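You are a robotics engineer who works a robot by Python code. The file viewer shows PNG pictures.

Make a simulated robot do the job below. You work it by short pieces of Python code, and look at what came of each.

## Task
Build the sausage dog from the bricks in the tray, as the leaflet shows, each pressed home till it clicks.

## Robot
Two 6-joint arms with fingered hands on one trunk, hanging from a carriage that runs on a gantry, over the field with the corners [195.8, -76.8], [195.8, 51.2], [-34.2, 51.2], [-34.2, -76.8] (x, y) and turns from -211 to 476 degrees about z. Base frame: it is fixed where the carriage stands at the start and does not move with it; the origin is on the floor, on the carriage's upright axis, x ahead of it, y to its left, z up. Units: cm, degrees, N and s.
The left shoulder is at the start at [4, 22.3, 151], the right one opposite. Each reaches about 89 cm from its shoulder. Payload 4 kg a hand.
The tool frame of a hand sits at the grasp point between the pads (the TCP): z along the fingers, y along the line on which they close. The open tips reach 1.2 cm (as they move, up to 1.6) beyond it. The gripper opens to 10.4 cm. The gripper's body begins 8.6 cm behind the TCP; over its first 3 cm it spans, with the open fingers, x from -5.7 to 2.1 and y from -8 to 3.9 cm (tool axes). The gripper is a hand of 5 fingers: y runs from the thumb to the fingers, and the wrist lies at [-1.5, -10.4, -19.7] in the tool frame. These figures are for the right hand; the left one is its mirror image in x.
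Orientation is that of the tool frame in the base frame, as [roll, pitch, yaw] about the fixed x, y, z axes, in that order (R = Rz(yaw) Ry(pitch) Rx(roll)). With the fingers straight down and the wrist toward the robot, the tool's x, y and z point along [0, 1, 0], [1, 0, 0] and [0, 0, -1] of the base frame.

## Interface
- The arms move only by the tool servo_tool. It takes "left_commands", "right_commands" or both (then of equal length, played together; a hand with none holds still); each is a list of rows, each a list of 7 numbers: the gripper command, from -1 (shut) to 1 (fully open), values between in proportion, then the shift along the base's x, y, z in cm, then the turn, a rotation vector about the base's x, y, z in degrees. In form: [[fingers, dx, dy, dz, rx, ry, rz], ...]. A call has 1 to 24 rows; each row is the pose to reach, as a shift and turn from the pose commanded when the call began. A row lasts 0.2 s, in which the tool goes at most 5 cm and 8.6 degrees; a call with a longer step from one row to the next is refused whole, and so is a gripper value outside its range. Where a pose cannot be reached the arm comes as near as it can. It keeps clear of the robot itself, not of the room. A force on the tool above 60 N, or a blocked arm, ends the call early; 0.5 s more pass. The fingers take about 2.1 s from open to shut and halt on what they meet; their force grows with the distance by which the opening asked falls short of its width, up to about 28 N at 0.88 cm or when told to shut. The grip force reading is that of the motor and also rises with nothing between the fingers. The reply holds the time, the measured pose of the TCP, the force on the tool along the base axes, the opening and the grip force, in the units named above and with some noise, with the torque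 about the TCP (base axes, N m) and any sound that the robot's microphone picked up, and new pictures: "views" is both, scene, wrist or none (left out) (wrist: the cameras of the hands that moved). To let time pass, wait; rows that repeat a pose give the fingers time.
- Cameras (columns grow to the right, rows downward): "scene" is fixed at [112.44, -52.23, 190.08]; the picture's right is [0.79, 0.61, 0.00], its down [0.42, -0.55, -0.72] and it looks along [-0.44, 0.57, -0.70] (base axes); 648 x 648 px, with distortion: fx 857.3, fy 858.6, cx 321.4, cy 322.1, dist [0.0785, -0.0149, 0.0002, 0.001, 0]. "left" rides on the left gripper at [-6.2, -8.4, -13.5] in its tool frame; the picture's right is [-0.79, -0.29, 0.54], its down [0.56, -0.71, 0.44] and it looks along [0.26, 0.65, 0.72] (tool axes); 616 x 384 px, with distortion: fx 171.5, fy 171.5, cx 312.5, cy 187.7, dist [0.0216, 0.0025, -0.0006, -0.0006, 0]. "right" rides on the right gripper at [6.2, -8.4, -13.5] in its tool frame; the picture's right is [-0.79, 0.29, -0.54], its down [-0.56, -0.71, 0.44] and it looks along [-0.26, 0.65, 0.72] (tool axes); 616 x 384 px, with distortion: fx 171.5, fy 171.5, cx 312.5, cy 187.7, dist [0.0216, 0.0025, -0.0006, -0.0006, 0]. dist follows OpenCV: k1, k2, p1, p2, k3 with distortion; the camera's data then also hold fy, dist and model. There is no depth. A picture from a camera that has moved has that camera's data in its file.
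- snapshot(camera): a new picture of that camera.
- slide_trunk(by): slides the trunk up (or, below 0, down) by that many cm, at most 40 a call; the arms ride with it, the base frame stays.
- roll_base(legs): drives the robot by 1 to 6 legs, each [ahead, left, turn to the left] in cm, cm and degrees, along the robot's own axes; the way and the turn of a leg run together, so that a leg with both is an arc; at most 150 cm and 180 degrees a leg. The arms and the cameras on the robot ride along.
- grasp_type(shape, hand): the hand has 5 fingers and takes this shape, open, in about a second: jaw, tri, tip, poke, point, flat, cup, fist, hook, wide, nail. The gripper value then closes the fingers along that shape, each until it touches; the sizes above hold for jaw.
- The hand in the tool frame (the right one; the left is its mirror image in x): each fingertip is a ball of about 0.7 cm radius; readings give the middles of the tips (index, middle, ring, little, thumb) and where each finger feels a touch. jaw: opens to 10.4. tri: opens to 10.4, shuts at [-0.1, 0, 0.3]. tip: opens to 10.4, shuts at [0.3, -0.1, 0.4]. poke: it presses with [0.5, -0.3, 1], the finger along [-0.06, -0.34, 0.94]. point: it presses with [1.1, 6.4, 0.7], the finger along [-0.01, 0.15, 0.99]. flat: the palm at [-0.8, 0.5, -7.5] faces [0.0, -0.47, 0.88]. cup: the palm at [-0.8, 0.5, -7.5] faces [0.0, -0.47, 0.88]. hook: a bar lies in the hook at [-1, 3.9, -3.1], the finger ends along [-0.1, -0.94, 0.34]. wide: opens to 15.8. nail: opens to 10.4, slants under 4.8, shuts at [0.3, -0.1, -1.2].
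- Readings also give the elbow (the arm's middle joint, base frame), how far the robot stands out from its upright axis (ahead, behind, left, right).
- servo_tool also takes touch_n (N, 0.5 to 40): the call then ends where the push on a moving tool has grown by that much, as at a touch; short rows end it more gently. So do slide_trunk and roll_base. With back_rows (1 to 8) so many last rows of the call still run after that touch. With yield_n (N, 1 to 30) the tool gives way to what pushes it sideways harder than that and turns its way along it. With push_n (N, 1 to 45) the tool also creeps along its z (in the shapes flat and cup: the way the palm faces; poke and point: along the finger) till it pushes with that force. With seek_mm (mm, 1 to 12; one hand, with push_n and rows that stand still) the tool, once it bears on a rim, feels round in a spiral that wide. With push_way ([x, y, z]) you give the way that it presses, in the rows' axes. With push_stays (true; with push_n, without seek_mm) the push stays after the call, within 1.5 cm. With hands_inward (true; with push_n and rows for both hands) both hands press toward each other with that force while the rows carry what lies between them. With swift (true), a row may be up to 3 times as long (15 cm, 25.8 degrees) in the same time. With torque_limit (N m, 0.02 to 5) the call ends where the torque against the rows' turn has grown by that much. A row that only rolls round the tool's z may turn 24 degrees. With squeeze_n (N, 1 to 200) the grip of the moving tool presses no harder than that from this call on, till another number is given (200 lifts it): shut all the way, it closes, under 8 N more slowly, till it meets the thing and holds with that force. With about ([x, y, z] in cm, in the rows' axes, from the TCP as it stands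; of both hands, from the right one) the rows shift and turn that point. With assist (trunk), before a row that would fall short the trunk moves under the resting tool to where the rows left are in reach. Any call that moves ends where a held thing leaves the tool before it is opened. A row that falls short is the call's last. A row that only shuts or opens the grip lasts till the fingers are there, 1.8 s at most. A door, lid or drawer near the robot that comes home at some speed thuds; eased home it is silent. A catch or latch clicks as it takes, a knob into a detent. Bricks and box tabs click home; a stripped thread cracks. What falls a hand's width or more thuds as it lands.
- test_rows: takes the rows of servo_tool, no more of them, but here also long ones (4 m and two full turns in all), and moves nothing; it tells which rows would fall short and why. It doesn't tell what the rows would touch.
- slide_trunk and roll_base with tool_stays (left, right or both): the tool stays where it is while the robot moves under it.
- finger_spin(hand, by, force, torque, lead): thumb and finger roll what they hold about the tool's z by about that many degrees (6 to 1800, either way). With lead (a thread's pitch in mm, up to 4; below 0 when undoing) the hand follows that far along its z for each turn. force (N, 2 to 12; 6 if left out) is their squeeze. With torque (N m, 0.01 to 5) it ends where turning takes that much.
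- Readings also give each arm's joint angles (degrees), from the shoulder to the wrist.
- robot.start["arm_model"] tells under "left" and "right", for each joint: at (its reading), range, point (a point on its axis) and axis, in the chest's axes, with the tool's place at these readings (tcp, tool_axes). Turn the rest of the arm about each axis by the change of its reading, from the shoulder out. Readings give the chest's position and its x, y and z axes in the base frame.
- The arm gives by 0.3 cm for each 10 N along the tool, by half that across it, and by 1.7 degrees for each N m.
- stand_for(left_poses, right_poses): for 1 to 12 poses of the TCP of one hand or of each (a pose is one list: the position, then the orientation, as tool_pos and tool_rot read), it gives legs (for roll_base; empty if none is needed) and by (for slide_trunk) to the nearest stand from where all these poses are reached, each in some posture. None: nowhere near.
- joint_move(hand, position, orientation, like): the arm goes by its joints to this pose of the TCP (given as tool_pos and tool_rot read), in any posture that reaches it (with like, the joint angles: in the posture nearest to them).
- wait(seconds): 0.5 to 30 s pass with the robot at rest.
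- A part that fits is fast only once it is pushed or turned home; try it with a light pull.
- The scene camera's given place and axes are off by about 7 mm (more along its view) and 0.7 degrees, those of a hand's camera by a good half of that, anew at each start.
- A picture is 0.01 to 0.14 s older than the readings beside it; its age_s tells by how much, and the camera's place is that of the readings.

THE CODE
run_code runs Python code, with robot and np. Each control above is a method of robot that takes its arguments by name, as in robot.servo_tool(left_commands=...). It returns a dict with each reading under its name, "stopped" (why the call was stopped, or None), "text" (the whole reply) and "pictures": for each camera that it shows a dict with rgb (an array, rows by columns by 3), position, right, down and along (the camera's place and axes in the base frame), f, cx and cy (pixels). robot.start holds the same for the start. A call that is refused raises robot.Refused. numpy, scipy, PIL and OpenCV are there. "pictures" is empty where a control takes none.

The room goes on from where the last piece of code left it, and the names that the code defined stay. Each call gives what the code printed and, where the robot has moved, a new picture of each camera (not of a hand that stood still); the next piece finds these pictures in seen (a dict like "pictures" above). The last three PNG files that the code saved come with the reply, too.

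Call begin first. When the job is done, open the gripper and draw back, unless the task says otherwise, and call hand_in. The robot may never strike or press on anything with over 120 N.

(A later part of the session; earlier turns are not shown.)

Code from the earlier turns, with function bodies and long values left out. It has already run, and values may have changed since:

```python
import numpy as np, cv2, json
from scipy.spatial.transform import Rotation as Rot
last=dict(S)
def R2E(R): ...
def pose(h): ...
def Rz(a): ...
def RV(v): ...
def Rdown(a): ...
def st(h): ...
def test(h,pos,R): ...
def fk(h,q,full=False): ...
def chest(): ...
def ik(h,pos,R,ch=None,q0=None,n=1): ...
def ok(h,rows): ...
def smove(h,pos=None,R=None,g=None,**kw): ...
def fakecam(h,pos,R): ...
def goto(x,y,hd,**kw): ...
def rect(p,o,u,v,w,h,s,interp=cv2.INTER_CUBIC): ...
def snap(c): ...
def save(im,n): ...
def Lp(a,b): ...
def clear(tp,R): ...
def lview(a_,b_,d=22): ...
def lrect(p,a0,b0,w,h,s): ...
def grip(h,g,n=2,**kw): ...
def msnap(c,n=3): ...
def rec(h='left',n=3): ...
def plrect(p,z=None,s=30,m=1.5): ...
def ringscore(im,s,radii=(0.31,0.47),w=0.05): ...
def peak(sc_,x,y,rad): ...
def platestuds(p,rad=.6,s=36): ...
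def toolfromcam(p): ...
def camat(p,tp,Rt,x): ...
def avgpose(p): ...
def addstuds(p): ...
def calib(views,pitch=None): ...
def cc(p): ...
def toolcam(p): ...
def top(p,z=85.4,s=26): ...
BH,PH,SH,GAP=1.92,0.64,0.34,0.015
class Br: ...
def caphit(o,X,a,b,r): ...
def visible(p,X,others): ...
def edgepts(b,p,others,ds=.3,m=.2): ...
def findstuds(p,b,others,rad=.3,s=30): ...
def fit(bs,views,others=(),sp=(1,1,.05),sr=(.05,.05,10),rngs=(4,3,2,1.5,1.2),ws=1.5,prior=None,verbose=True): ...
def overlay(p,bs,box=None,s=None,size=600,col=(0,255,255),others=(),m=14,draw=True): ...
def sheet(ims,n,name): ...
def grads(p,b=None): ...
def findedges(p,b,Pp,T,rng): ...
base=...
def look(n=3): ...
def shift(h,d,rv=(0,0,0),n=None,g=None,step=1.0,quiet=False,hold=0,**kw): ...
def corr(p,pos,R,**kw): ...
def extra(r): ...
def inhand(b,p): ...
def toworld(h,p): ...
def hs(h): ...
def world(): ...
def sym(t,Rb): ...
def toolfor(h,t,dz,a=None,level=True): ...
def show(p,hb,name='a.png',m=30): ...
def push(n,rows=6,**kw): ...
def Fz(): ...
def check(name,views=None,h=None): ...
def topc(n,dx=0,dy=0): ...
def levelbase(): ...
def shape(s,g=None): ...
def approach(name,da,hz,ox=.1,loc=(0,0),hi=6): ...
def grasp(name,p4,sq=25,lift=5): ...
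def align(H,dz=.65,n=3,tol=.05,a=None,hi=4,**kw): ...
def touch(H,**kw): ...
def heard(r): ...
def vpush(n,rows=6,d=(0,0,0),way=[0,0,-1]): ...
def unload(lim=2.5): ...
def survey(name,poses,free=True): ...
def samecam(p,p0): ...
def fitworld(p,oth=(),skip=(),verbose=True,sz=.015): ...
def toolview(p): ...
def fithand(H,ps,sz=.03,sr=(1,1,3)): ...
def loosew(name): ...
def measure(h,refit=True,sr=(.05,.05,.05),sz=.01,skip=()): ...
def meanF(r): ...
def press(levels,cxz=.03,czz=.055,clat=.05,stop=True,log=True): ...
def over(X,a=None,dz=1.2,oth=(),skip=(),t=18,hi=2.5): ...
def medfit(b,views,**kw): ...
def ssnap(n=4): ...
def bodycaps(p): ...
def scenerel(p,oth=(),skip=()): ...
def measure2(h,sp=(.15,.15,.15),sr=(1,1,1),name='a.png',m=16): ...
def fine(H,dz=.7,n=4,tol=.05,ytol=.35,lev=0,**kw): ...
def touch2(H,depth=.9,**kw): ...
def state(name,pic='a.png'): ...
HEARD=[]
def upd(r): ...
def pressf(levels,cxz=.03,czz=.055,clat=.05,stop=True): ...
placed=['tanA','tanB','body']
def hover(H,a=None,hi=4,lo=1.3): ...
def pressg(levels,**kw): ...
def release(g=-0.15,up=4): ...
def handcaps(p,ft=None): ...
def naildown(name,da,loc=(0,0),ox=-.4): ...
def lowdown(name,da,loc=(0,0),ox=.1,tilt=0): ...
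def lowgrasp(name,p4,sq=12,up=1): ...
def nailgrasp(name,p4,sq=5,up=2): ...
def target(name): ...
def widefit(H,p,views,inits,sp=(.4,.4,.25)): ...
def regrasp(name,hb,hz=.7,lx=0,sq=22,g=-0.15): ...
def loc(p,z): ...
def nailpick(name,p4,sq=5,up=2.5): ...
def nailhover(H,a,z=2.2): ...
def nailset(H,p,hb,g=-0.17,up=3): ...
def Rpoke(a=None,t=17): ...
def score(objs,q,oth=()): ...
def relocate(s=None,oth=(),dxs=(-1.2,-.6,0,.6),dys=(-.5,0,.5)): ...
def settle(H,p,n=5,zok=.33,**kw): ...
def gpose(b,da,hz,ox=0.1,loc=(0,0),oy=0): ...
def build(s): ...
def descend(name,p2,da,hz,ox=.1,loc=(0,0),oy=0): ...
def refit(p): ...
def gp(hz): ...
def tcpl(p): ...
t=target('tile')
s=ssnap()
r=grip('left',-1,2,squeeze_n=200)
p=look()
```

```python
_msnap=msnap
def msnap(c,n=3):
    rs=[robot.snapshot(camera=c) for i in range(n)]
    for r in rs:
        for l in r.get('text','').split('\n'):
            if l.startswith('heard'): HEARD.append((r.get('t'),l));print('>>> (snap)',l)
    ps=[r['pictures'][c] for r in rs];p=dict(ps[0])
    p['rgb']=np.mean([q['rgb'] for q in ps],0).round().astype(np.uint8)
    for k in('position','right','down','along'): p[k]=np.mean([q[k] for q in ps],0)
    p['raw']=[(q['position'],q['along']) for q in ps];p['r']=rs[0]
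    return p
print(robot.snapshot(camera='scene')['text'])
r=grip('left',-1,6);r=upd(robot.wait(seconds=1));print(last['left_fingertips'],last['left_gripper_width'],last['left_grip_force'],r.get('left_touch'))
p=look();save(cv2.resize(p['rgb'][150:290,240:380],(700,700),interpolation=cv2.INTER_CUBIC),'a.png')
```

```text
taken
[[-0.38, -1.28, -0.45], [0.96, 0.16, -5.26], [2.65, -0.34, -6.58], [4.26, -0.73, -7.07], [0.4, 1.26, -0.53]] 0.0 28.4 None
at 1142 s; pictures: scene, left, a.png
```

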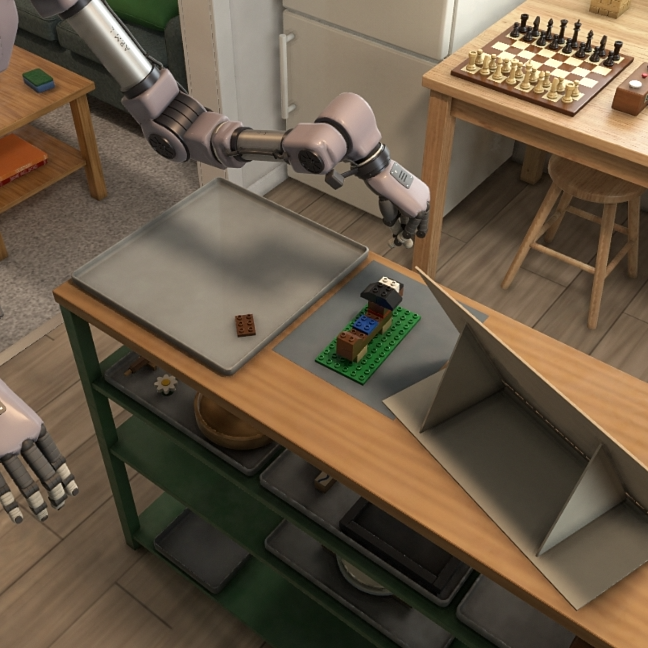

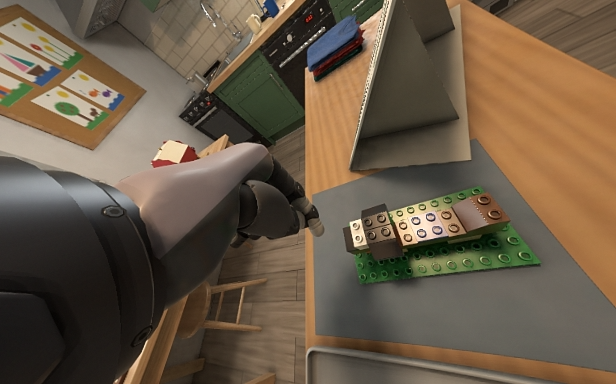

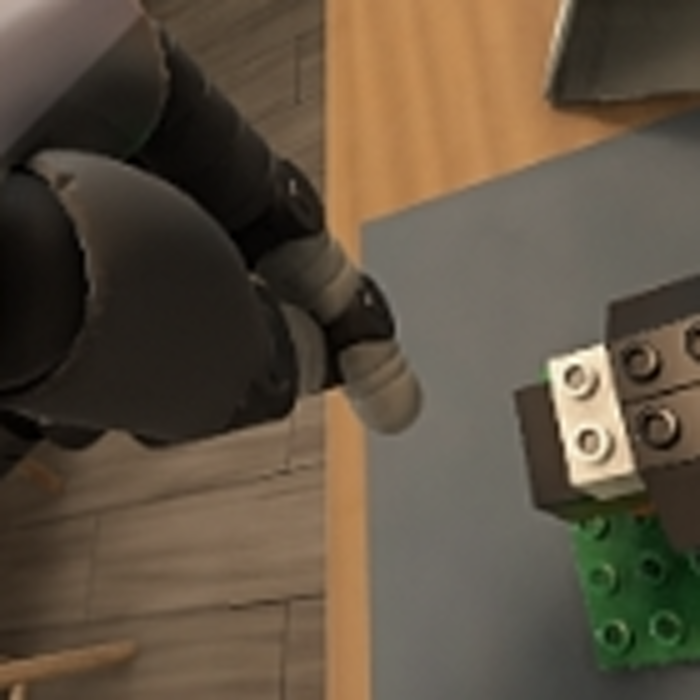

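```python
r=grip('left',-.93,3);r=upd(robot.wait(seconds=1));print(last['left_fingertips'],last['left_gripper_width'],last['left_grip_force'])
ft=np.array(last['left_fingertips']);MID=(ft[0]+ft[4])/2;dv=ft[0]-ft[4];A2=np.degrees(np.arctan2(-dv[0],dv[1]));print(MID,A2)
def over2(X,dz=1.2,hi=1.5,down=True,roll=0):
    R=lambda:RV(base.R[:,1]*roll)@Rdown(base.yaw()-90+A2)
    r=smove('left',X()+[0,0,.7+dz+hi]-R()@MID,R(),quiet=True);assert not r['stopped']
    p=look();fitworld(p,verbose=False)
    r=corr(p,X()+[0,0,.7+dz]-R()@MID,R(),quiet=True,touch_n=3)
    p=look();fitworld(p)
    e=X()+[0,0,.7+dz]-p['Rt']@MID-p['tp'];print('left to go',e.round(2))
    if not down: return p
    r=shift('left',[e[0],e[1],0],quiet=True)
    r=shift('left',[0,0,-dz-.6],n=14,touch_n=2.5,quiet=True);print(r['stopped'],heard(r),r.get('left_touch'))
    tips(X);return p
def tips(X):
    tp,Rt=pose('left');print('tips rel',[(base.R.T@(tp+Rt@np.array(last['left_fingertips'][i])-[0,0,.7]-X())).round(2).tolist() for i in(0,4)])
Xn=lambda:base.W([(7.5-5.5)*1.6,0,base.h+4*BH+PH])[0]
p=over2(Xn)
p=look();s=ssnap();t=target('white');sheet([overlay(p,t,m=36,draw=False),overlay(s,t,m=36,draw=False)],2,'a.png')
```

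```text
[[-0.64, 0.8, 0.39], [1.08, -0.34, -4.66], [2.62, -0.7, -5.49], [4.18, -1.01, -6.2], [0.0, -0.88, 0.25]] 0.38 0.1
[-0.32 -0.04  0.32] 20.854458039578347
base [55.59, 35.36, 84.87] [0.0, 0.0, 93.4] n 645 med 0.31 sd [0.01, 0.01, 0.01, 0.05, 0.05, 0.06]
left to go [ 0.06 -0.07 -0.07]
stopped in row 7 (left hand): the force on the tool changed by as much as was asked; the commanded pose now lies on the row's line, as far along as the tool got [] [[-0.18, 1.06, 1.25], None, None, None, None]
tips rel [[-0.0, -0.93, 0.68], [-0.08, 0.99, 0.7]]
at 1150 s; pictures: scene, left, a.png
```

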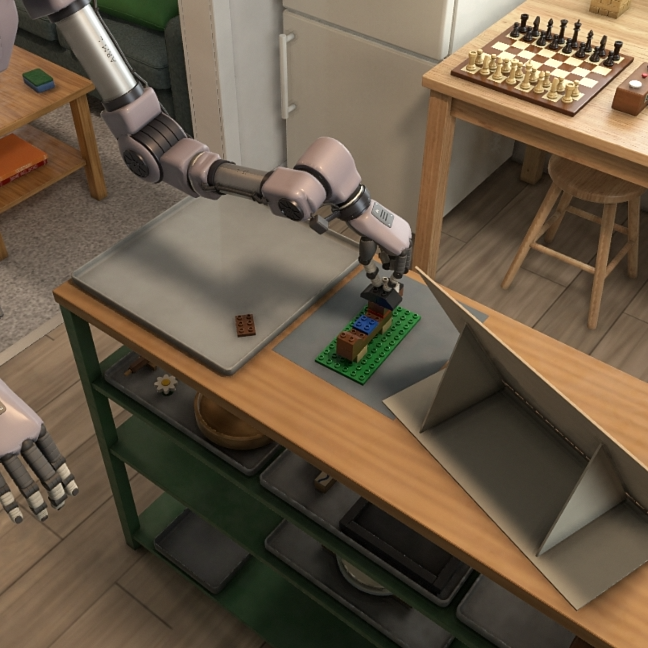

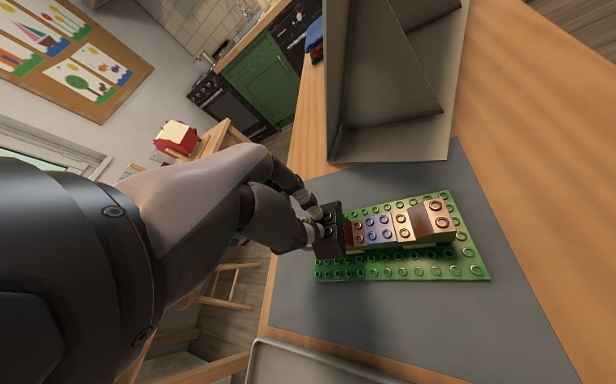

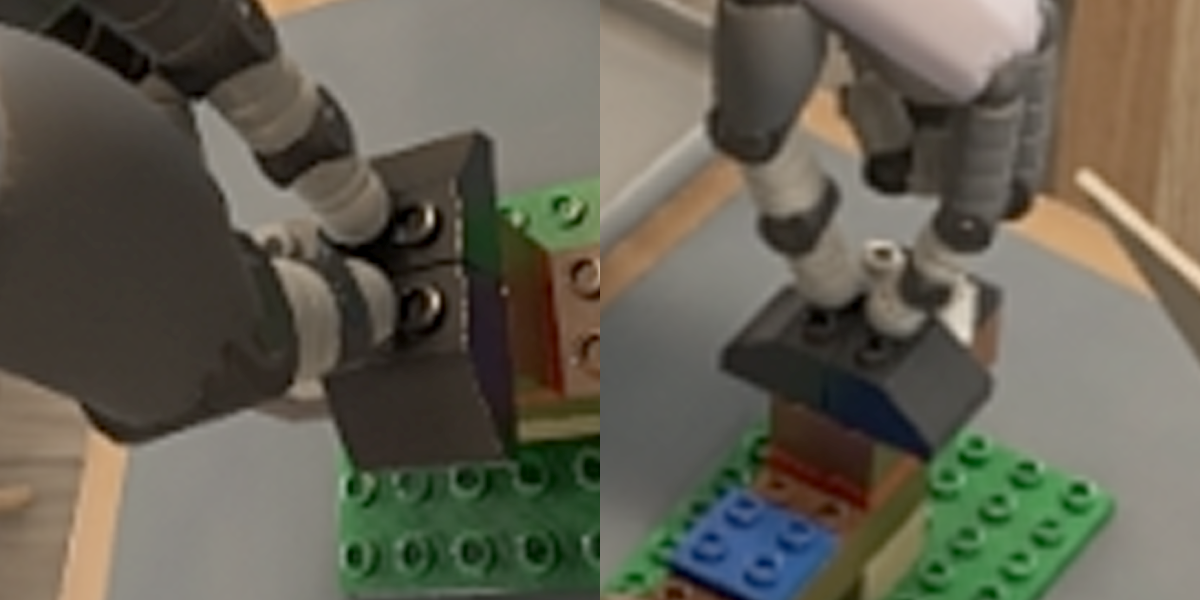

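```python
def press2(levels,X,cxz=.02,czz=.055,clat=.025,stop=True):
    n0=len(HEARD)
    for n in levels:
        r=press([n],cxz,czz,clat,log=False);print(n,'F',meanF(r).round(1),last['left_tool_pos'],last['left_fingertips'][0],last['left_fingertips'][4],end=' ');tips(X)
        if r['stopped'] or (stop and len(HEARD)>n0): break
    return r
r=press2([4,7,10,13],Xn)
p=look();s=ssnap();t=target('white');sheet([overlay(p,t,m=36,draw=False),overlay(s,t,m=36,draw=False)],2,'a.png')
```

```text
4 F [0.9 0.  4.6] [55.39, 38.89, 95.52] [-0.58, 0.81, 0.36] [-0.03, -1.02, 0.36] tips rel [[0.08, -0.97, 0.63], [-0.07, 0.94, 0.63]]
7 F [-0.3 -1.1  6.8] [55.3, 38.95, 95.49] [-0.65, 0.69, 0.45] [0.05, -1.1, 0.31] tips rel [[0.04, -0.8, 0.52], [0.04, 1.13, 0.65]]
10 F [-1.  -1.3  9.8] [55.27, 39.12, 95.43] [-0.65, 0.69, 0.45] [0.03, -0.84, 0.31] tips rel [[0.21, -0.78, 0.46], [0.29, 0.9, 0.59]]
13 F [-0.1  0.3 10. ] [55.25, 39.09, 95.42] [-0.65, 0.69, 0.45] [0.01, -1.06, 0.35] tips rel [[0.18, -0.75, 0.45], [0.16, 1.12, 0.54]]
at 1158 s; pictures: scene, a.png
```

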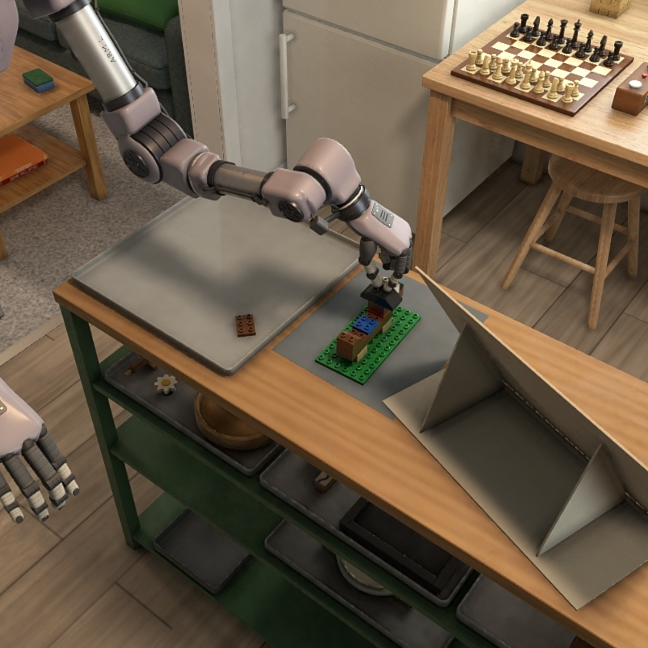

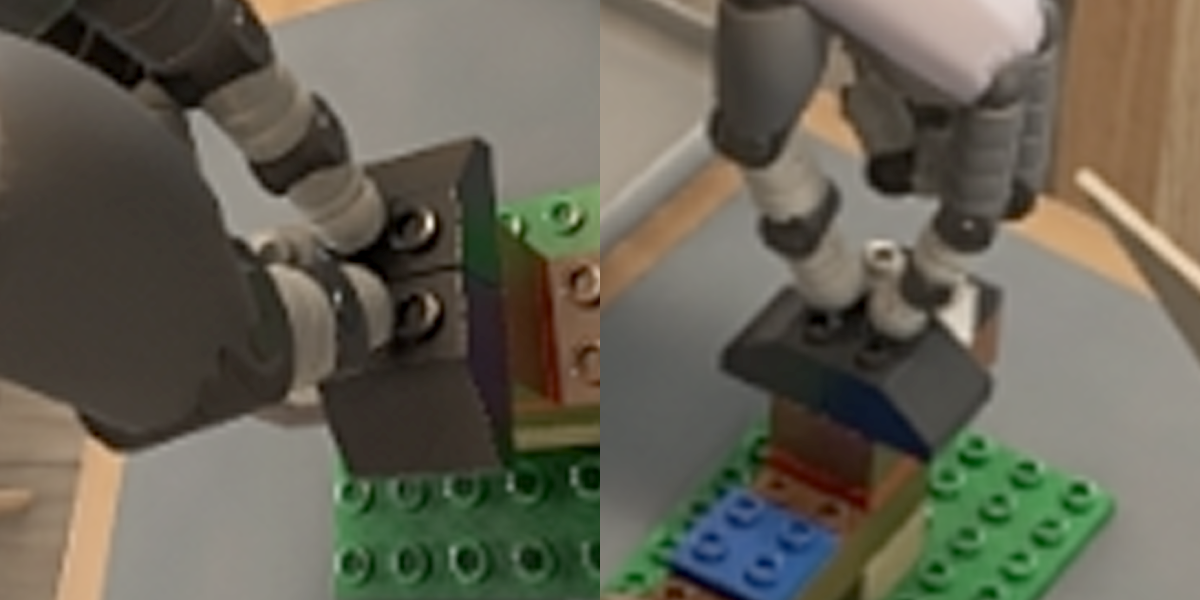

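```python
r=press2([14,17,20,22,23],Xn,clat=.02)
p=look();s=ssnap();t=target('white');sheet([overlay(p,t,m=36,draw=False),overlay(s,t,m=36,draw=False)],2,'a.png');print(HEARD[-2:])
```

```text
>>> 1158.1 heard: click
14 F [-0.2 -0.3 13.3] [55.31, 38.98, 95.56] [-0.65, 0.69, 0.45] [0.01, -1.06, 0.35] tips rel [[0.07, -0.81, 0.59], [0.05, 1.06, 0.67]]
[(1121.8, 'heard: pop, click'), (1158.1, 'heard: click')]
at 1160 s; pictures: scene, a.png
```

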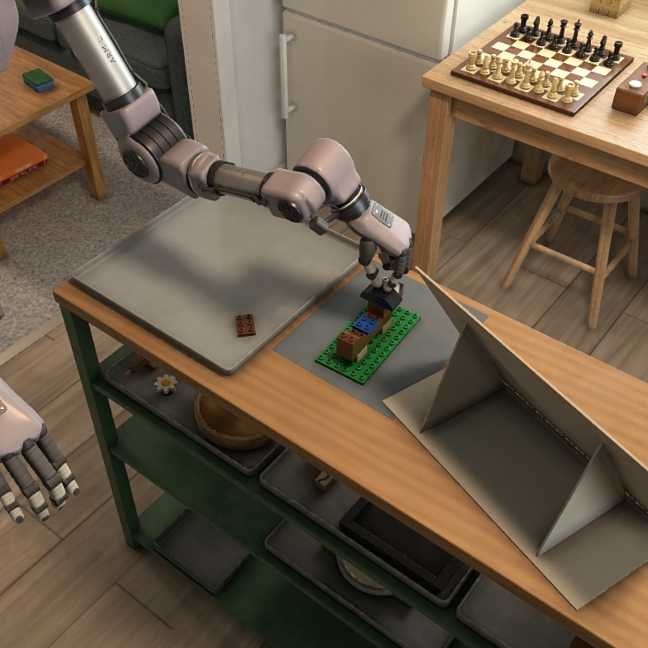

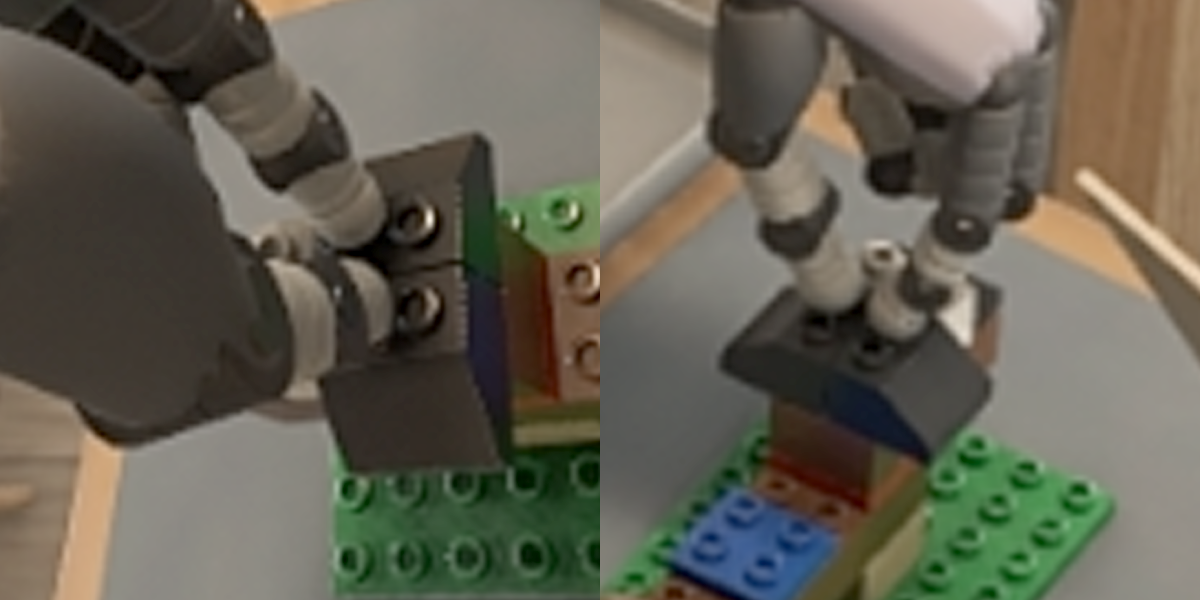

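```python
r=press2([16,19,22,24,24],Xn,clat=.02,stop=False)
r=upd(robot.wait(seconds=1.5));print(meanF(r))
p=look();s=ssnap();t=target('white');sheet([overlay(p,t,m=36,draw=False),overlay(s,t,m=36,draw=False)],2,'a.png');print(HEARD[-3:])
```

```text
16 F [ 0.8 -0.5 15.5] [55.34, 39.0, 95.58] [-0.61, 0.77, 0.48] [0.01, -1.06, 0.35] tips rel [[0.15, -0.9, 0.58], [0.07, 1.03, 0.69]]
19 F [ 0.8 -0.5 20.1] [55.35, 39.01, 95.54] [-0.58, 0.66, 0.51] [0.01, -1.06, 0.35] tips rel [[0.15, -0.8, 0.51], [0.08, 1.02, 0.65]]
22 F [-0.5 -1.  21.9] [55.37, 38.91, 95.45] [-0.64, 0.7, 0.33] [0.01, -1.06, 0.35] tips rel [[0.01, -0.87, 0.61], [-0.02, 1.0, 0.56]]
24 F [-1.6  0.2 24.7] [55.36, 38.98, 95.34] [-0.64, 0.7, 0.33] [0.01, -1.06, 0.35] tips rel [[0.08, -0.87, 0.5], [0.05, 1.01, 0.44]]
24 F [ 1.4  0.5 20.4] [55.32, 38.91, 95.19] [-0.62, 1.18, 0.53] [0.01, -1.01, 0.32] tips rel [[0.2, -1.26, 0.15], [-0.0, 1.01, 0.33]]
[ 3.2   0.73 19.25]
[(1010.4, 'heard: click'), (1121.8, 'heard: pop, click'), (1158.1, 'heard: click')]
at 1171 s; pictures: scene, left, a.png
```

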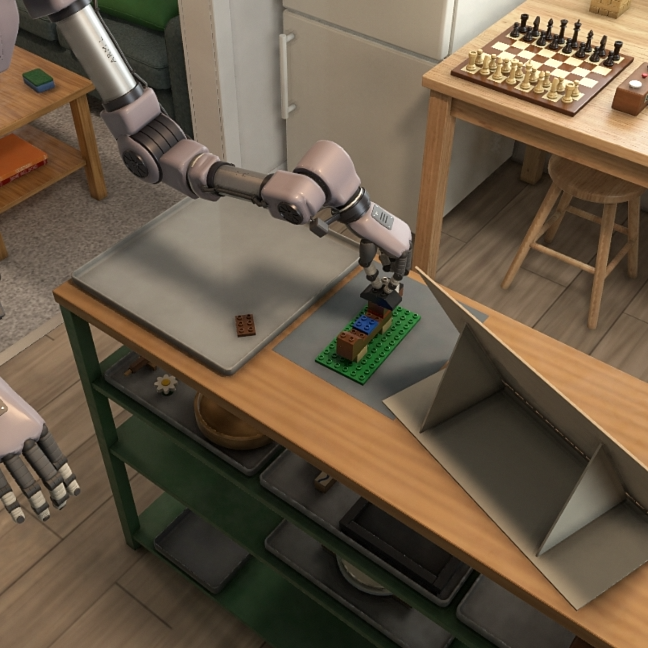

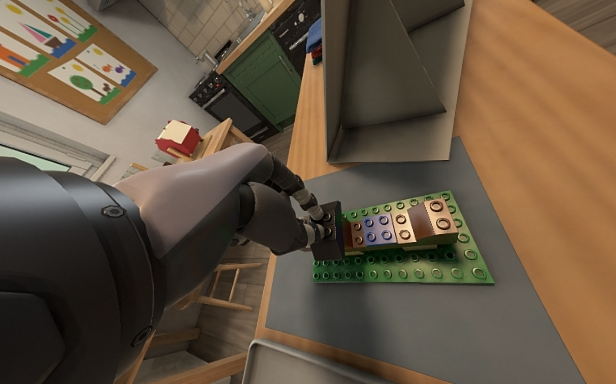

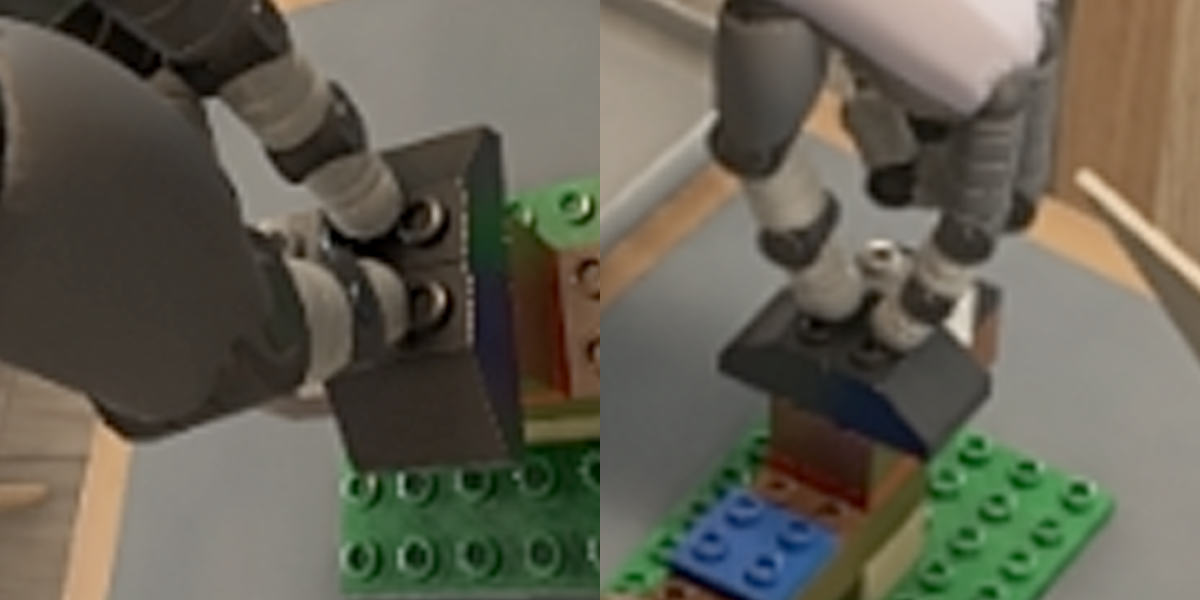

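```python
r=shift('left',[0,0,1.8],step=.25,quiet=True);r=shift('left',[0,0,4],quiet=True);print(HEARD[-2:])
p=look();fitworld(p)
def Rv(psi,pitch=0):
    d=np.array([-.85,3.35,.25]);d/=np.linalg.norm(d)
    f=np.array([0,0,1.])-d*d[2];f/=np.linalg.norm(f);A=np.c_[f,d,np.cross(f,d)]
    fw=np.array([np.cos(np.radians(psi)),np.sin(np.radians(psi)),0]);dw=np.array([0,0,-1.])
    return RV(np.cross(fw,dw)*pitch)@np.c_[fw,dw,np.cross(fw,dw)]@A.T
def eul(R): return Rot.from_matrix(R).as_euler('xyz',degrees=True).round(1).tolist()
NP=lambda:base.W([7.35,0,base.h+2*BH+PH+(BH+PH)/2])[0]+[0,0,.13]
print(NP())
for psi in(-87,-70,-55,-40):
    R=Rv(psi);f=np.array([np.cos(np.radians(psi)),np.sin(np.radians(psi)),0])
    poses=[list(map(float,NP()-f*k+[0,0,z]))+eul(R) for k,z in((0,0),(5,0),(5,12))]
    r=robot.stand_for(left_poses=poses);print(psi,eul(R),r['text'].replace('\n',' | '))
```

```text
>>> 1173.2 heard: pop
[(1158.1, 'heard: click'), (1173.2, 'heard: pop')]
base [55.62, 35.26, 84.83] [-0.0, -0.0, 93.9] n 353 med 0.56 sd [0.01, 0.01, 0.01, 0.05, 0.05, 0.12]
[55.11293695 42.59503815 91.36275727]
-87 [-94.3, -14.2, -176.0] legs: [[15.0, 15.0, 0.0]] | by: -20.0
-70 [-94.3, -14.2, -159.0] legs: [[7.5, 7.5, 0.0]] | by: -30.0
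-55 [-94.3, -14.2, -144.0] legs: [[7.5, 7.5, 0.0]] | by: -10.0
-40 [-94.3, -14.2, -129.0] legs: [] | by: -20.0
at 1175 s; pictures: scene, left
```

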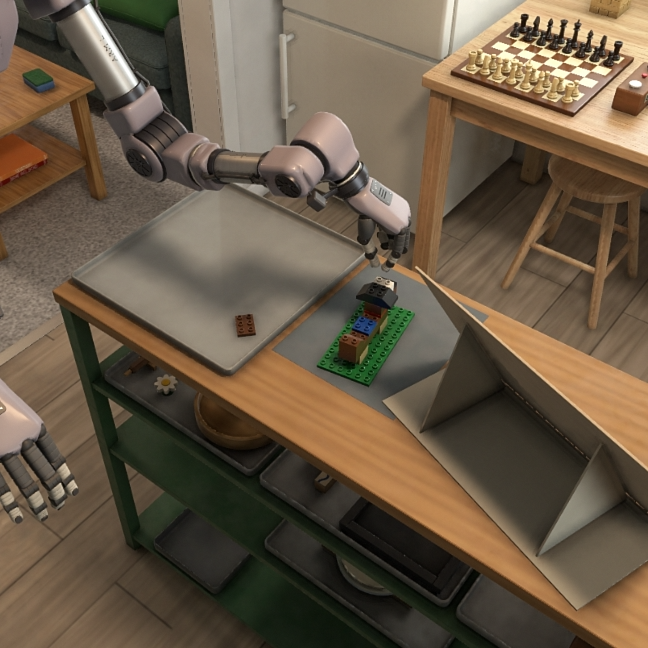

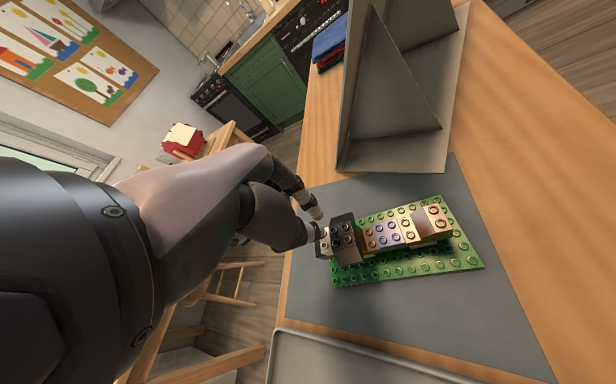

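```python
s=ssnap();p0=base.pos.copy();res=[]
for a in(96,98,100):
  for dx in(-1,-.5,0):
    base.pos=p0+[dx,0,0];base.R=Rz(a);levelbase()
    fit(world(),[s],sp=(.5,.5,.01),sr=(.02,.02,2),rngs=(3,2,1.2),ws=0,verbose=False);res.append((score(world(),s,()),base.pos.copy(),base.yaw()))
k=max(res,key=lambda t:t[0]);base.pos=k[1];base.R=Rz(k[2]);print(k)
p=look(4);fitworld(p)
for nm in ['tile','white','head','red','ear1','ear2','body']:
    p,hb=state(nm,None)
s=ssnap(6)
hd=[target(n) for n in('head','ear1','ear2','white','red','tile')]
sheet([overlay(p,hd,m=8,size=700,draw=False),overlay(s,hd,m=8,size=700,draw=False),overlay(p,hd,m=8,size=700),overlay(s,hd,m=8,size=700)],2,'a.png')
```

```text
(np.float64(0.4626244885117204), array([55.36691166, 34.95058319, 84.83069241]), np.float64(100.3696309168054))
base [55.35, 35.0, 84.84] [0.0, -0.0, 100.2] n 736 med 0.29 sd [0.01, 0.01, 0.01, 0.05, 0.05, 0.06]
tile off [ 0.04 -0.03 -0.18] rot [-0.3  0.9  0.5] sd [0.04 0.07 0.08 2.9  2.22 1.41] plate [55.34 35.   84.84] 100.2
white off [ 0.1  -0.02 -0.1 ] rot [ 1.1 -1.8 -0.5] sd [0.04 0.06 0.06 1.64 1.38 1.18] plate [55.34 35.   84.84] 100.2
head off [-0.08  0.01  0.06] rot [ 0.2  1.5 -0.3] sd [0.03 0.04 0.06 0.88 1.02 0.39] plate [55.34 34.99 84.84] 100.3
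red off [-0.01  0.03  0.13] rot [ 0.8 -2.2  0.5] sd [0.04 0.04 0.11 2.42 2.06 0.93] plate [55.34 34.99 84.84] 100.2
ear1 off [ 0.04  0.01 -0.07] rot [-0.6 -0.8 -0.4] sd [0.02 0.03 0.03 0.8  0.79 0.63] plate [55.34 34.99 84.84] 100.2
ear2 off [ 0.02 -0.02  0.05] rot [-2.2 -1.1 -0.2] sd [0.02 0.03 0.03 0.85 0.84 0.66] plate [55.34 34.99 84.83] 100.2
body off [-0.01  0.01 -0.04] rot [ 0.6 -0.2  0.1] sd [0.01 0.03 0.03 0.5  0.56 0.15] plate [55.34 34.99 84.84] 100.2
at 1179 s; pictures: scene, a.png
```

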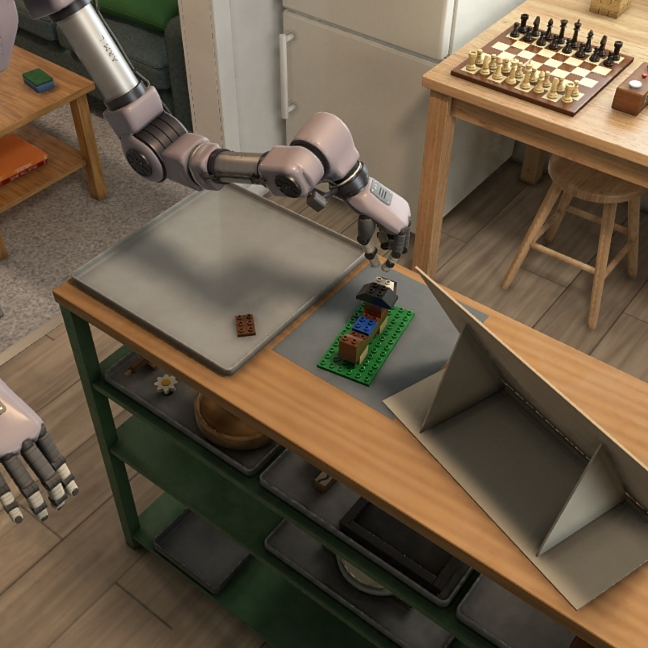

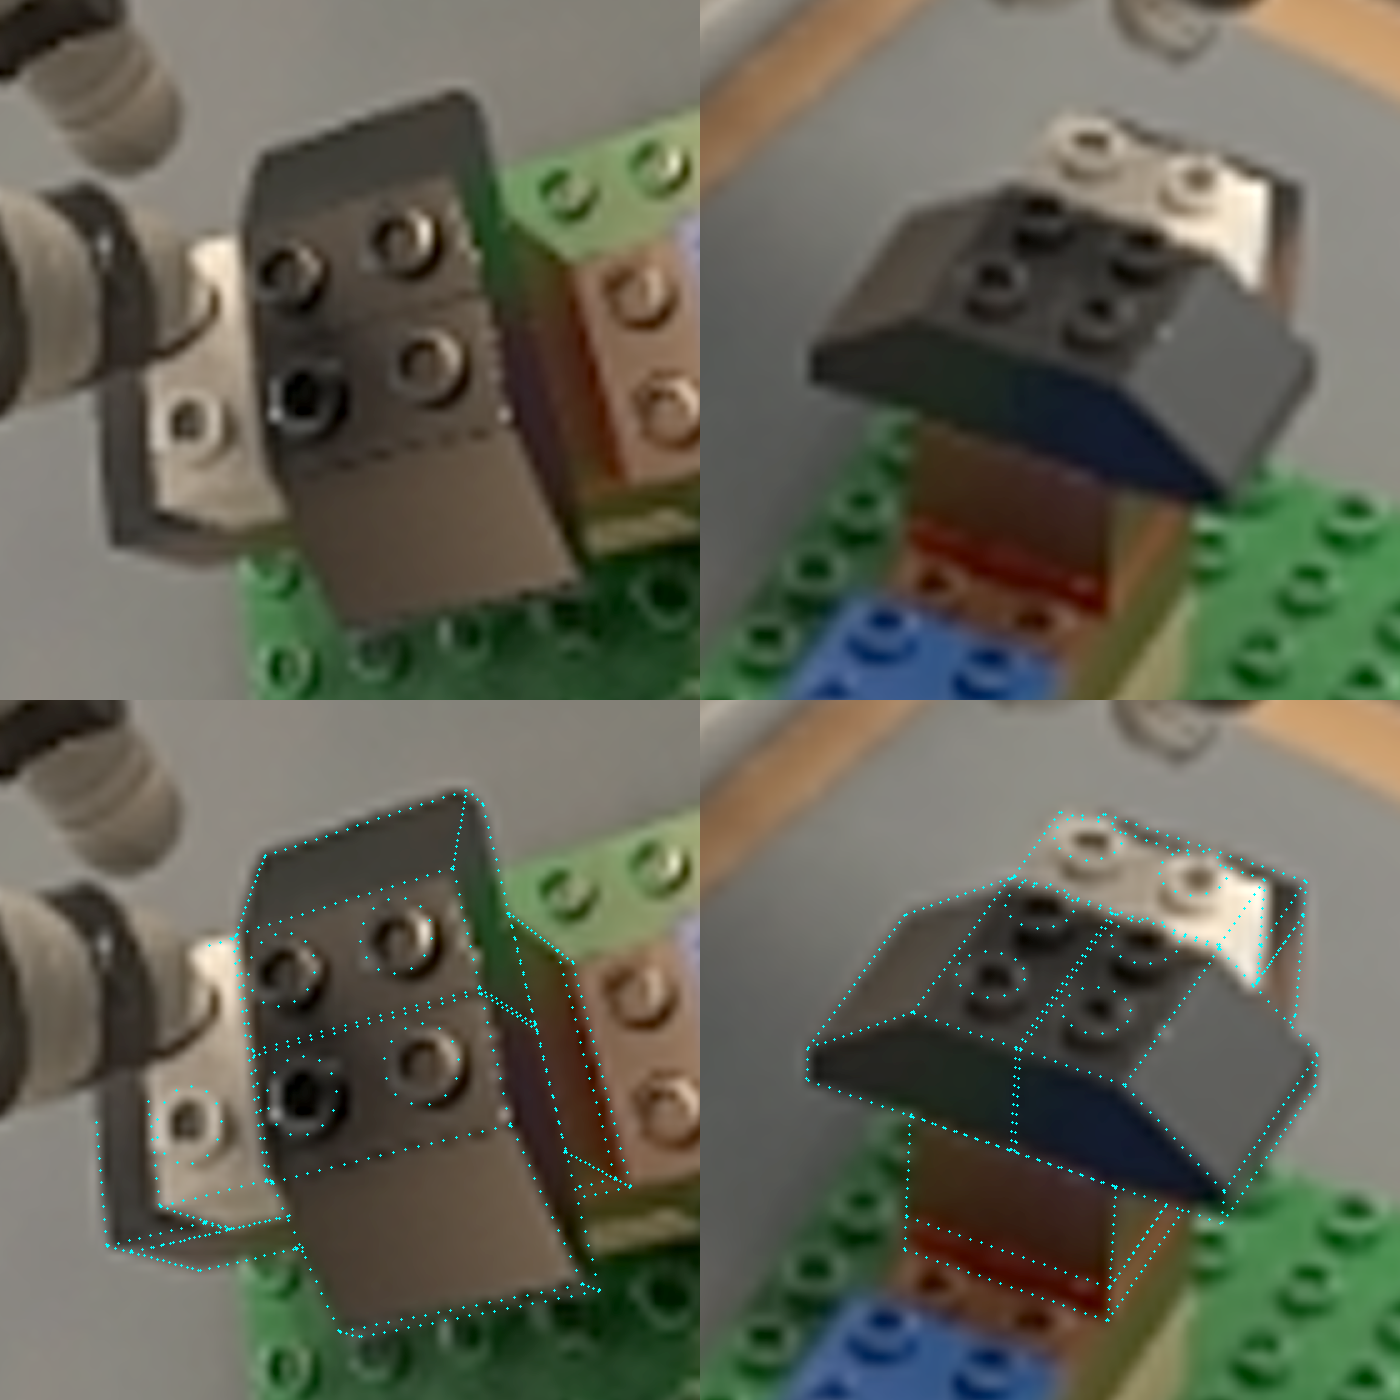

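```python
r=grip('left',-.97,3);r=upd(robot.wait(seconds=1));print(last['left_fingertips'],last['left_gripper_width'],last['left_grip_force'])
ft=np.array(last['left_fingertips']);MID=(ft[0]+ft[4])/2;dv=ft[0]-ft[4];A2=np.degrees(np.arctan2(-dv[0],dv[1]));print(MID,A2)
Xn=lambda:base.W([(7.5-5.5)*1.6-.12,0,base.h+4*BH+PH])[0]
p=over2(Xn)
def unload(X,levels=None):
    F=meanF(upd(robot.wait(seconds=.5)))[2]
    lv=[v for v in(16,12,9,6,3.5,1.5) if v<F-1]
    press2(lv,X,clat=.02,stop=False)
    r=shift('left',[0,0,.8],step=.2,quiet=True);r=shift('left',[0,0,3],quiet=True)
n0=len(HEARD)
r=press2([4,7,9.5,11.5,13.5,15.5],Xn,clat=.02)
p=look();s=ssnap();t=target('white');sheet([overlay(p,t,m=36,draw=False),overlay(s,t,m=36,draw=False)],2,'a.png')
unload(Xn);print(HEARD[n0:])
p=look();fitworld(p)
```

```text
[[-0.37, -1.16, -0.47], [0.96, 0.22, -5.33], [2.78, -0.5, -6.58], [4.29, -0.79, -7.12], [0.42, 1.21, -0.38]] 0.0 28.5
[ 0.025  0.025 -0.425] 161.565051177078
left hand would fall short: row 11, 12, 13 (row 11: the arm is stretched; short by 0.3 cm and 7.0 degrees; no clear posture reaches the last pose from here; it does with the tool turned by [-4.0, -30.0, 0.0] degrees about the base axes; with assist the robot looks for a place from which the rows are in reach)
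left fingertips at the last pose, as now bent (base frame): [[56.0, 38.3, 97.3], [54.4, 37.1, 102.2], [54.8, 35.3, 103.5], [54.8, 33.7, 104.0], [53.5, 37.8, 97.3]]
Traceback (most recent call last):
  File "code143", line 4, in <module>
    p=over2(Xn)
  File "code137", line 5, in over2
    r=smove('left',X()+[0,0,.7+dz+hi]-R()@MID,R(),quiet=True);assert not r['stopped']
  File "code7", line 9, in smove
    if not good: print(t); raise RuntimeError('test failed')
                           ^^^^^^^^^^^^^^^^^^^^^^^^^^^^^^^^^
RuntimeError: test failed
at 1181 s; pictures: scene
```

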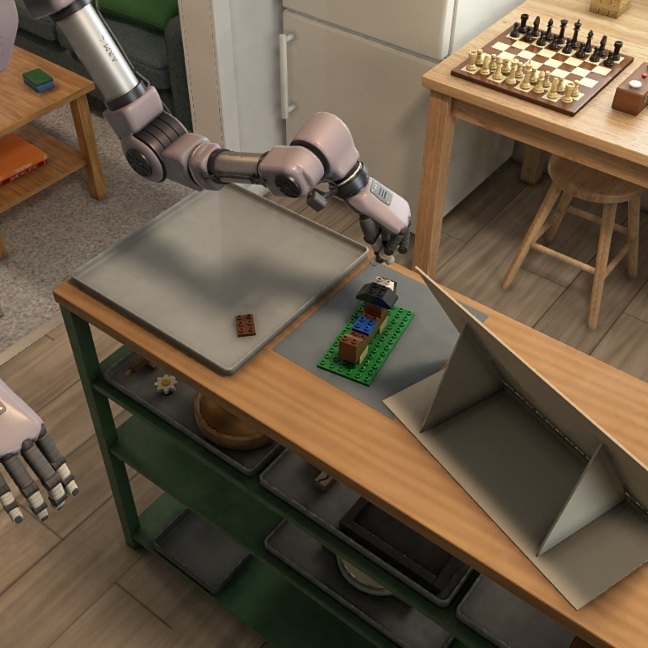

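```python
r=grip('left',-.94,4);r=upd(robot.wait(seconds=1));print(last['left_fingertips'],last['left_gripper_width'],last['left_grip_force'])
ft=np.array(last['left_fingertips']);MID=(ft[0]+ft[4])/2;dv=ft[0]-ft[4];A2=np.degrees(np.arctan2(-dv[0],dv[1]));print(MID,A2)
assert 10<A2<30
def unload(X,levels=None):
    F=meanF(upd(robot.wait(seconds=.5)))[2]
    lv=[v for v in(16,12,9,6,3.5,1.5) if v<F-1]
    if lv: press2(lv,X,clat=.02,stop=False)
    r=shift('left',[0,0,.8],step=.2,quiet=True);r=shift('left',[0,0,3],quiet=True)
p=over2(Xn)
n0=len(HEARD)
r=press2([4,7,9.5,11.5,13.5,15.5],Xn,clat=.02)
p=look();s=ssnap();t=target('white');sheet([overlay(p,t,m=36,draw=False),overlay(s,t,m=36,draw=False)],2,'a.png')
unload(Xn);print(HEARD[n0:])
p=look();fitworld(p)
```

```text
[[-0.58, 0.71, 0.36], [1.03, -0.34, -4.63], [2.58, -0.72, -5.58], [4.25, -0.96, -6.19], [0.08, -0.87, 0.32]] 0.28 0.1
[-0.25 -0.08  0.34] 22.67134362198085
base [55.33, 34.92, 84.85] [0.0, 0.0, 100.2] n 648 med 0.3 sd [0.01, 0.01, 0.01, 0.05, 0.05, 0.06]
left to go [ 0.04 -0.07  0.05]
stopped in row 5 (left hand): the force on the tool changed by as much as was asked; the commanded pose now lies on the row's line, as far along as the tool got [] [None, None, None, None, [-0.3, -1.28, 1.22]]
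tips rel [[0.09, -0.88, 0.68], [-0.09, 0.96, 0.72]]
4 F [-0.6 -0.1  2.5] [54.86, 38.15, 95.49] [-0.58, 0.71, 0.36] [-0.08, -0.94, 0.33] tips rel [[-0.08, -0.98, 0.62], [-0.26, 0.73, 0.64]]
7 F [-0.8 -0.9  9. ] [54.84, 38.17, 95.49] [-0.58, 0.71, 0.36] [-0.08, -0.94, 0.33] tips rel [[-0.05, -0.97, 0.62], [-0.24, 0.75, 0.64]]
9.5 F [ 0.1 -0.7  9. ] [54.83, 38.15, 95.47] [-0.58, 0.71, 0.36] [-0.08, -0.94, 0.33] tips rel [[-0.07, -0.96, 0.61], [-0.25, 0.76, 0.62]]
11.5 F [-0.4 -1.1 11.4] [54.83, 38.16, 95.48] [-0.58, 0.71, 0.36] [-0.08, -0.94, 0.33] tips rel [[-0.06, -0.96, 0.62], [-0.24, 0.76, 0.63]]
13.5 F [-0.3 -0.5 12.9] [54.87, 38.14, 95.48] [-0.58, 0.71, 0.36] [-0.07, -1.06, 0.27] tips rel [[-0.09, -0.99, 0.62], [-0.31, 0.84, 0.69]]
15.5 F [-1.1 -0.2 16.6] [54.9, 38.16, 95.47] [-0.58, 0.71, 0.36] [-0.07, -1.06, 0.27] tips rel [[-0.07, -1.03, 0.61], [-0.29, 0.8, 0.68]]
12 F [-1.1  0.7 11.4] [54.81, 38.17, 95.49] [-0.58, 0.71, 0.36] [0.04, -0.95, 0.34] tips rel [[-0.05, -0.94, 0.63], [-0.12, 0.83, 0.63]]
9 F [ 0.   0.2 10.4] [54.8, 38.14, 95.6] [-0.58, 0.71, 0.36] [0.04, -0.95, 0.34] tips rel [[-0.07, -0.93, 0.74], [-0.15, 0.85, 0.74]]
6 F [1.3 0.1 5.3] [54.85, 38.18, 95.61] [-0.58, 0.71, 0.36] [0.01, -0.98, 0.34] tips rel [[-0.04, -0.98, 0.75], [-0.16, 0.81, 0.75]]
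3.5 F [ 0.2 -0.8  5.2] [54.83, 38.15, 95.61] [-0.58, 0.71, 0.36] [0.01, -0.98, 0.34] tips rel [[-0.07, -0.96, 0.74], [-0.19, 0.83, 0.75]]
1.5 F [0.2 0.2 2.1] [54.85, 38.12, 95.61] [-0.58, 0.71, 0.36] [0.01, -0.98, 0.34] tips rel [[-0.1, -0.97, 0.74], [-0.22, 0.82, 0.75]]
[]
base [55.34, 34.96, 84.86] [0.0, 0.0, 100.2] n 721 med 0.33 sd [0.01, 0.01, 0.01, 0.05, 0.05, 0.06]
at 1211 s; pictures: scene, left, a.png
```

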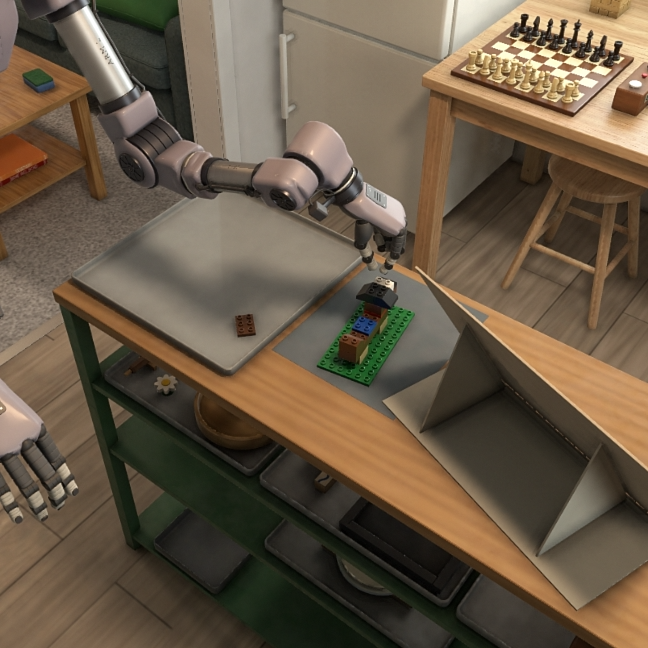

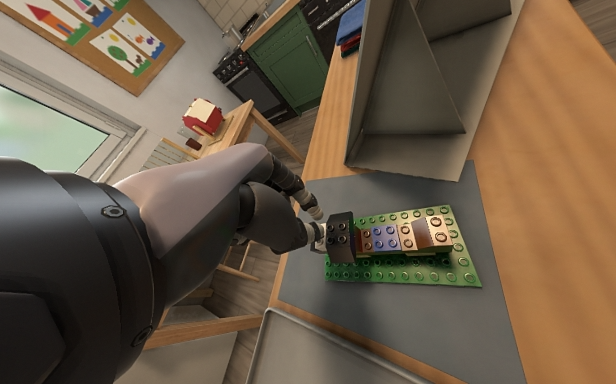

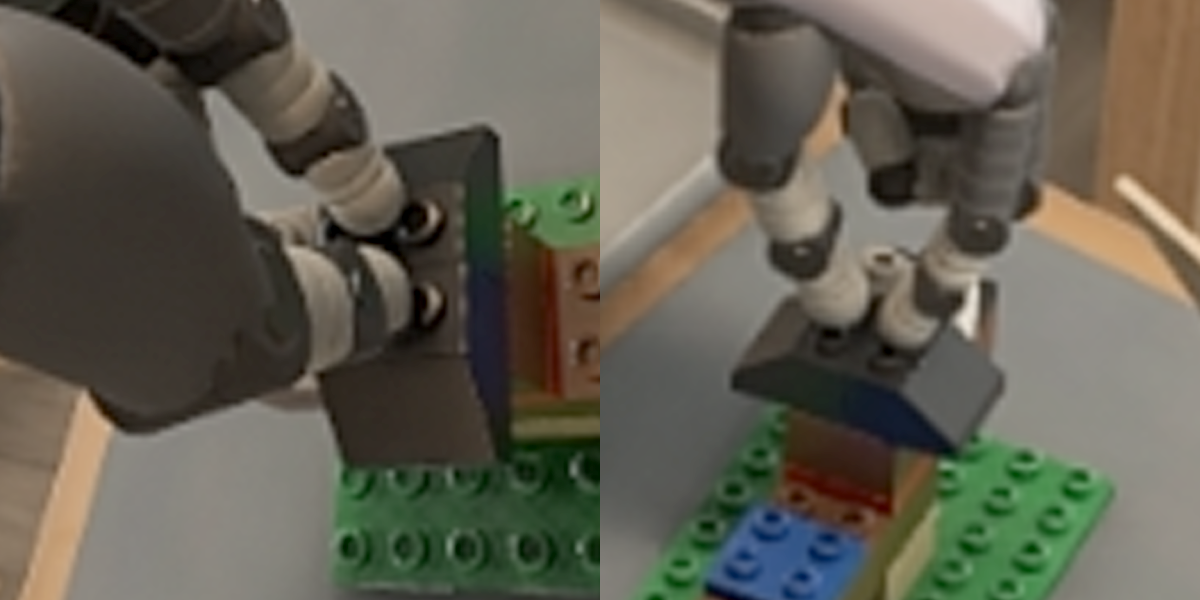

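```python
r=grip('left',-.3,3);r=upd(robot.wait(seconds=.5));ft=np.array(last['left_fingertips']);print(ft[0],ft[4])
MID=ft[4].copy();A2=0
Xe2=lambda:base.W([(7.5-5.5)*1.6+.05,-.65,base.h+4*BH+PH])[0]
p=over2(Xe2)
n0=len(HEARD)
r=press2([3.5,5.5,7.5,9,10],Xe2,clat=.02)
p=look();s=ssnap();t=target('white');sheet([overlay(p,t,m=36,draw=False),overlay(s,t,m=36,draw=False)],2,'a.png')
unload(Xe2);print(HEARD[n0:])
p=look();fitworld(p)
```

```text
[-0.8   2.52  0.36] [-0.07 -2.64  0.31]
base [55.36, 34.99, 84.85] [0.0, 0.0, 100.3] n 707 med 0.31 sd [0.01, 0.01, 0.01, 0.05, 0.04, 0.05]
left to go [-0.07  0.1  -0.02]
>>> 1218.5 heard: click
stopped in row 6 (left hand): the force on the tool changed by as much as was asked; the commanded pose now lies on the row's line, as far along as the tool got ['heard: click'] [None, None, None, None, [0.62, -2.82, 1.14]]
tips rel [[-1.02, -5.3, 0.64], [-0.2, -0.13, 0.72]]
3.5 F [-0.4  0.   0.2] [57.95, 38.79, 95.33] [-0.8, 2.52, 0.36] [0.03, -2.6, 0.29] tips rel [[-0.79, -5.09, 0.46], [0.07, 0.03, 0.53]]
5.5 F [-0.9 -0.   3.4] [57.81, 38.82, 95.1] [-0.8, 2.52, 0.36] [0.02, -2.63, 0.28] tips rel [[-0.73, -4.96, 0.23], [0.11, 0.19, 0.31]]
7.5 F [-0.8 -0.8  8.2] [57.82, 38.85, 95.12] [-0.8, 2.52, 0.36] [-0.06, -2.56, 0.41] tips rel [[-0.71, -4.97, 0.25], [0.06, 0.1, 0.2]]
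9 F [-0.4 -0.8  7.4] [57.76, 38.81, 95.11] [-0.8, 2.52, 0.36] [0.02, -2.58, 0.29] tips rel [[-0.74, -4.91, 0.24], [0.11, 0.19, 0.31]]
10 F [-0.2 -0.4  7.5] [57.78, 38.81, 95.07] [-0.8, 2.52, 0.36] [0.02, -2.58, 0.29] tips rel [[-0.74, -4.93, 0.2], [0.11, 0.17, 0.27]]
6 F [ 0.7 -0.2  5.7] [57.97, 38.92, 95.18] [-0.8, 2.52, 0.36] [-0.01, -2.71, 0.26] tips rel [[-0.66, -5.13, 0.32], [0.15, 0.09, 0.41]]
3.5 F [ 0.1 -0.1  3.7] [57.88, 38.7, 95.25] [-0.8, 2.52, 0.36] [-0.03, -2.68, 0.29] tips rel [[-0.86, -5.0, 0.38], [-0.07, 0.19, 0.45]]
1.5 F [-0.7  0.1  2.9] [57.91, 38.79, 95.16] [-0.8, 2.52, 0.36] [0.03, -2.78, 0.3] tips rel [[-0.78, -5.05, 0.29], [0.08, 0.25, 0.35]]
[]
base [55.42, 35.03, 84.85] [0.0, 0.0, 100.2] n 726 med 0.31 sd [0.01, 0.01, 0.01, 0.05, 0.04, 0.05]
at 1236 s; pictures: scene, left, a.png
```

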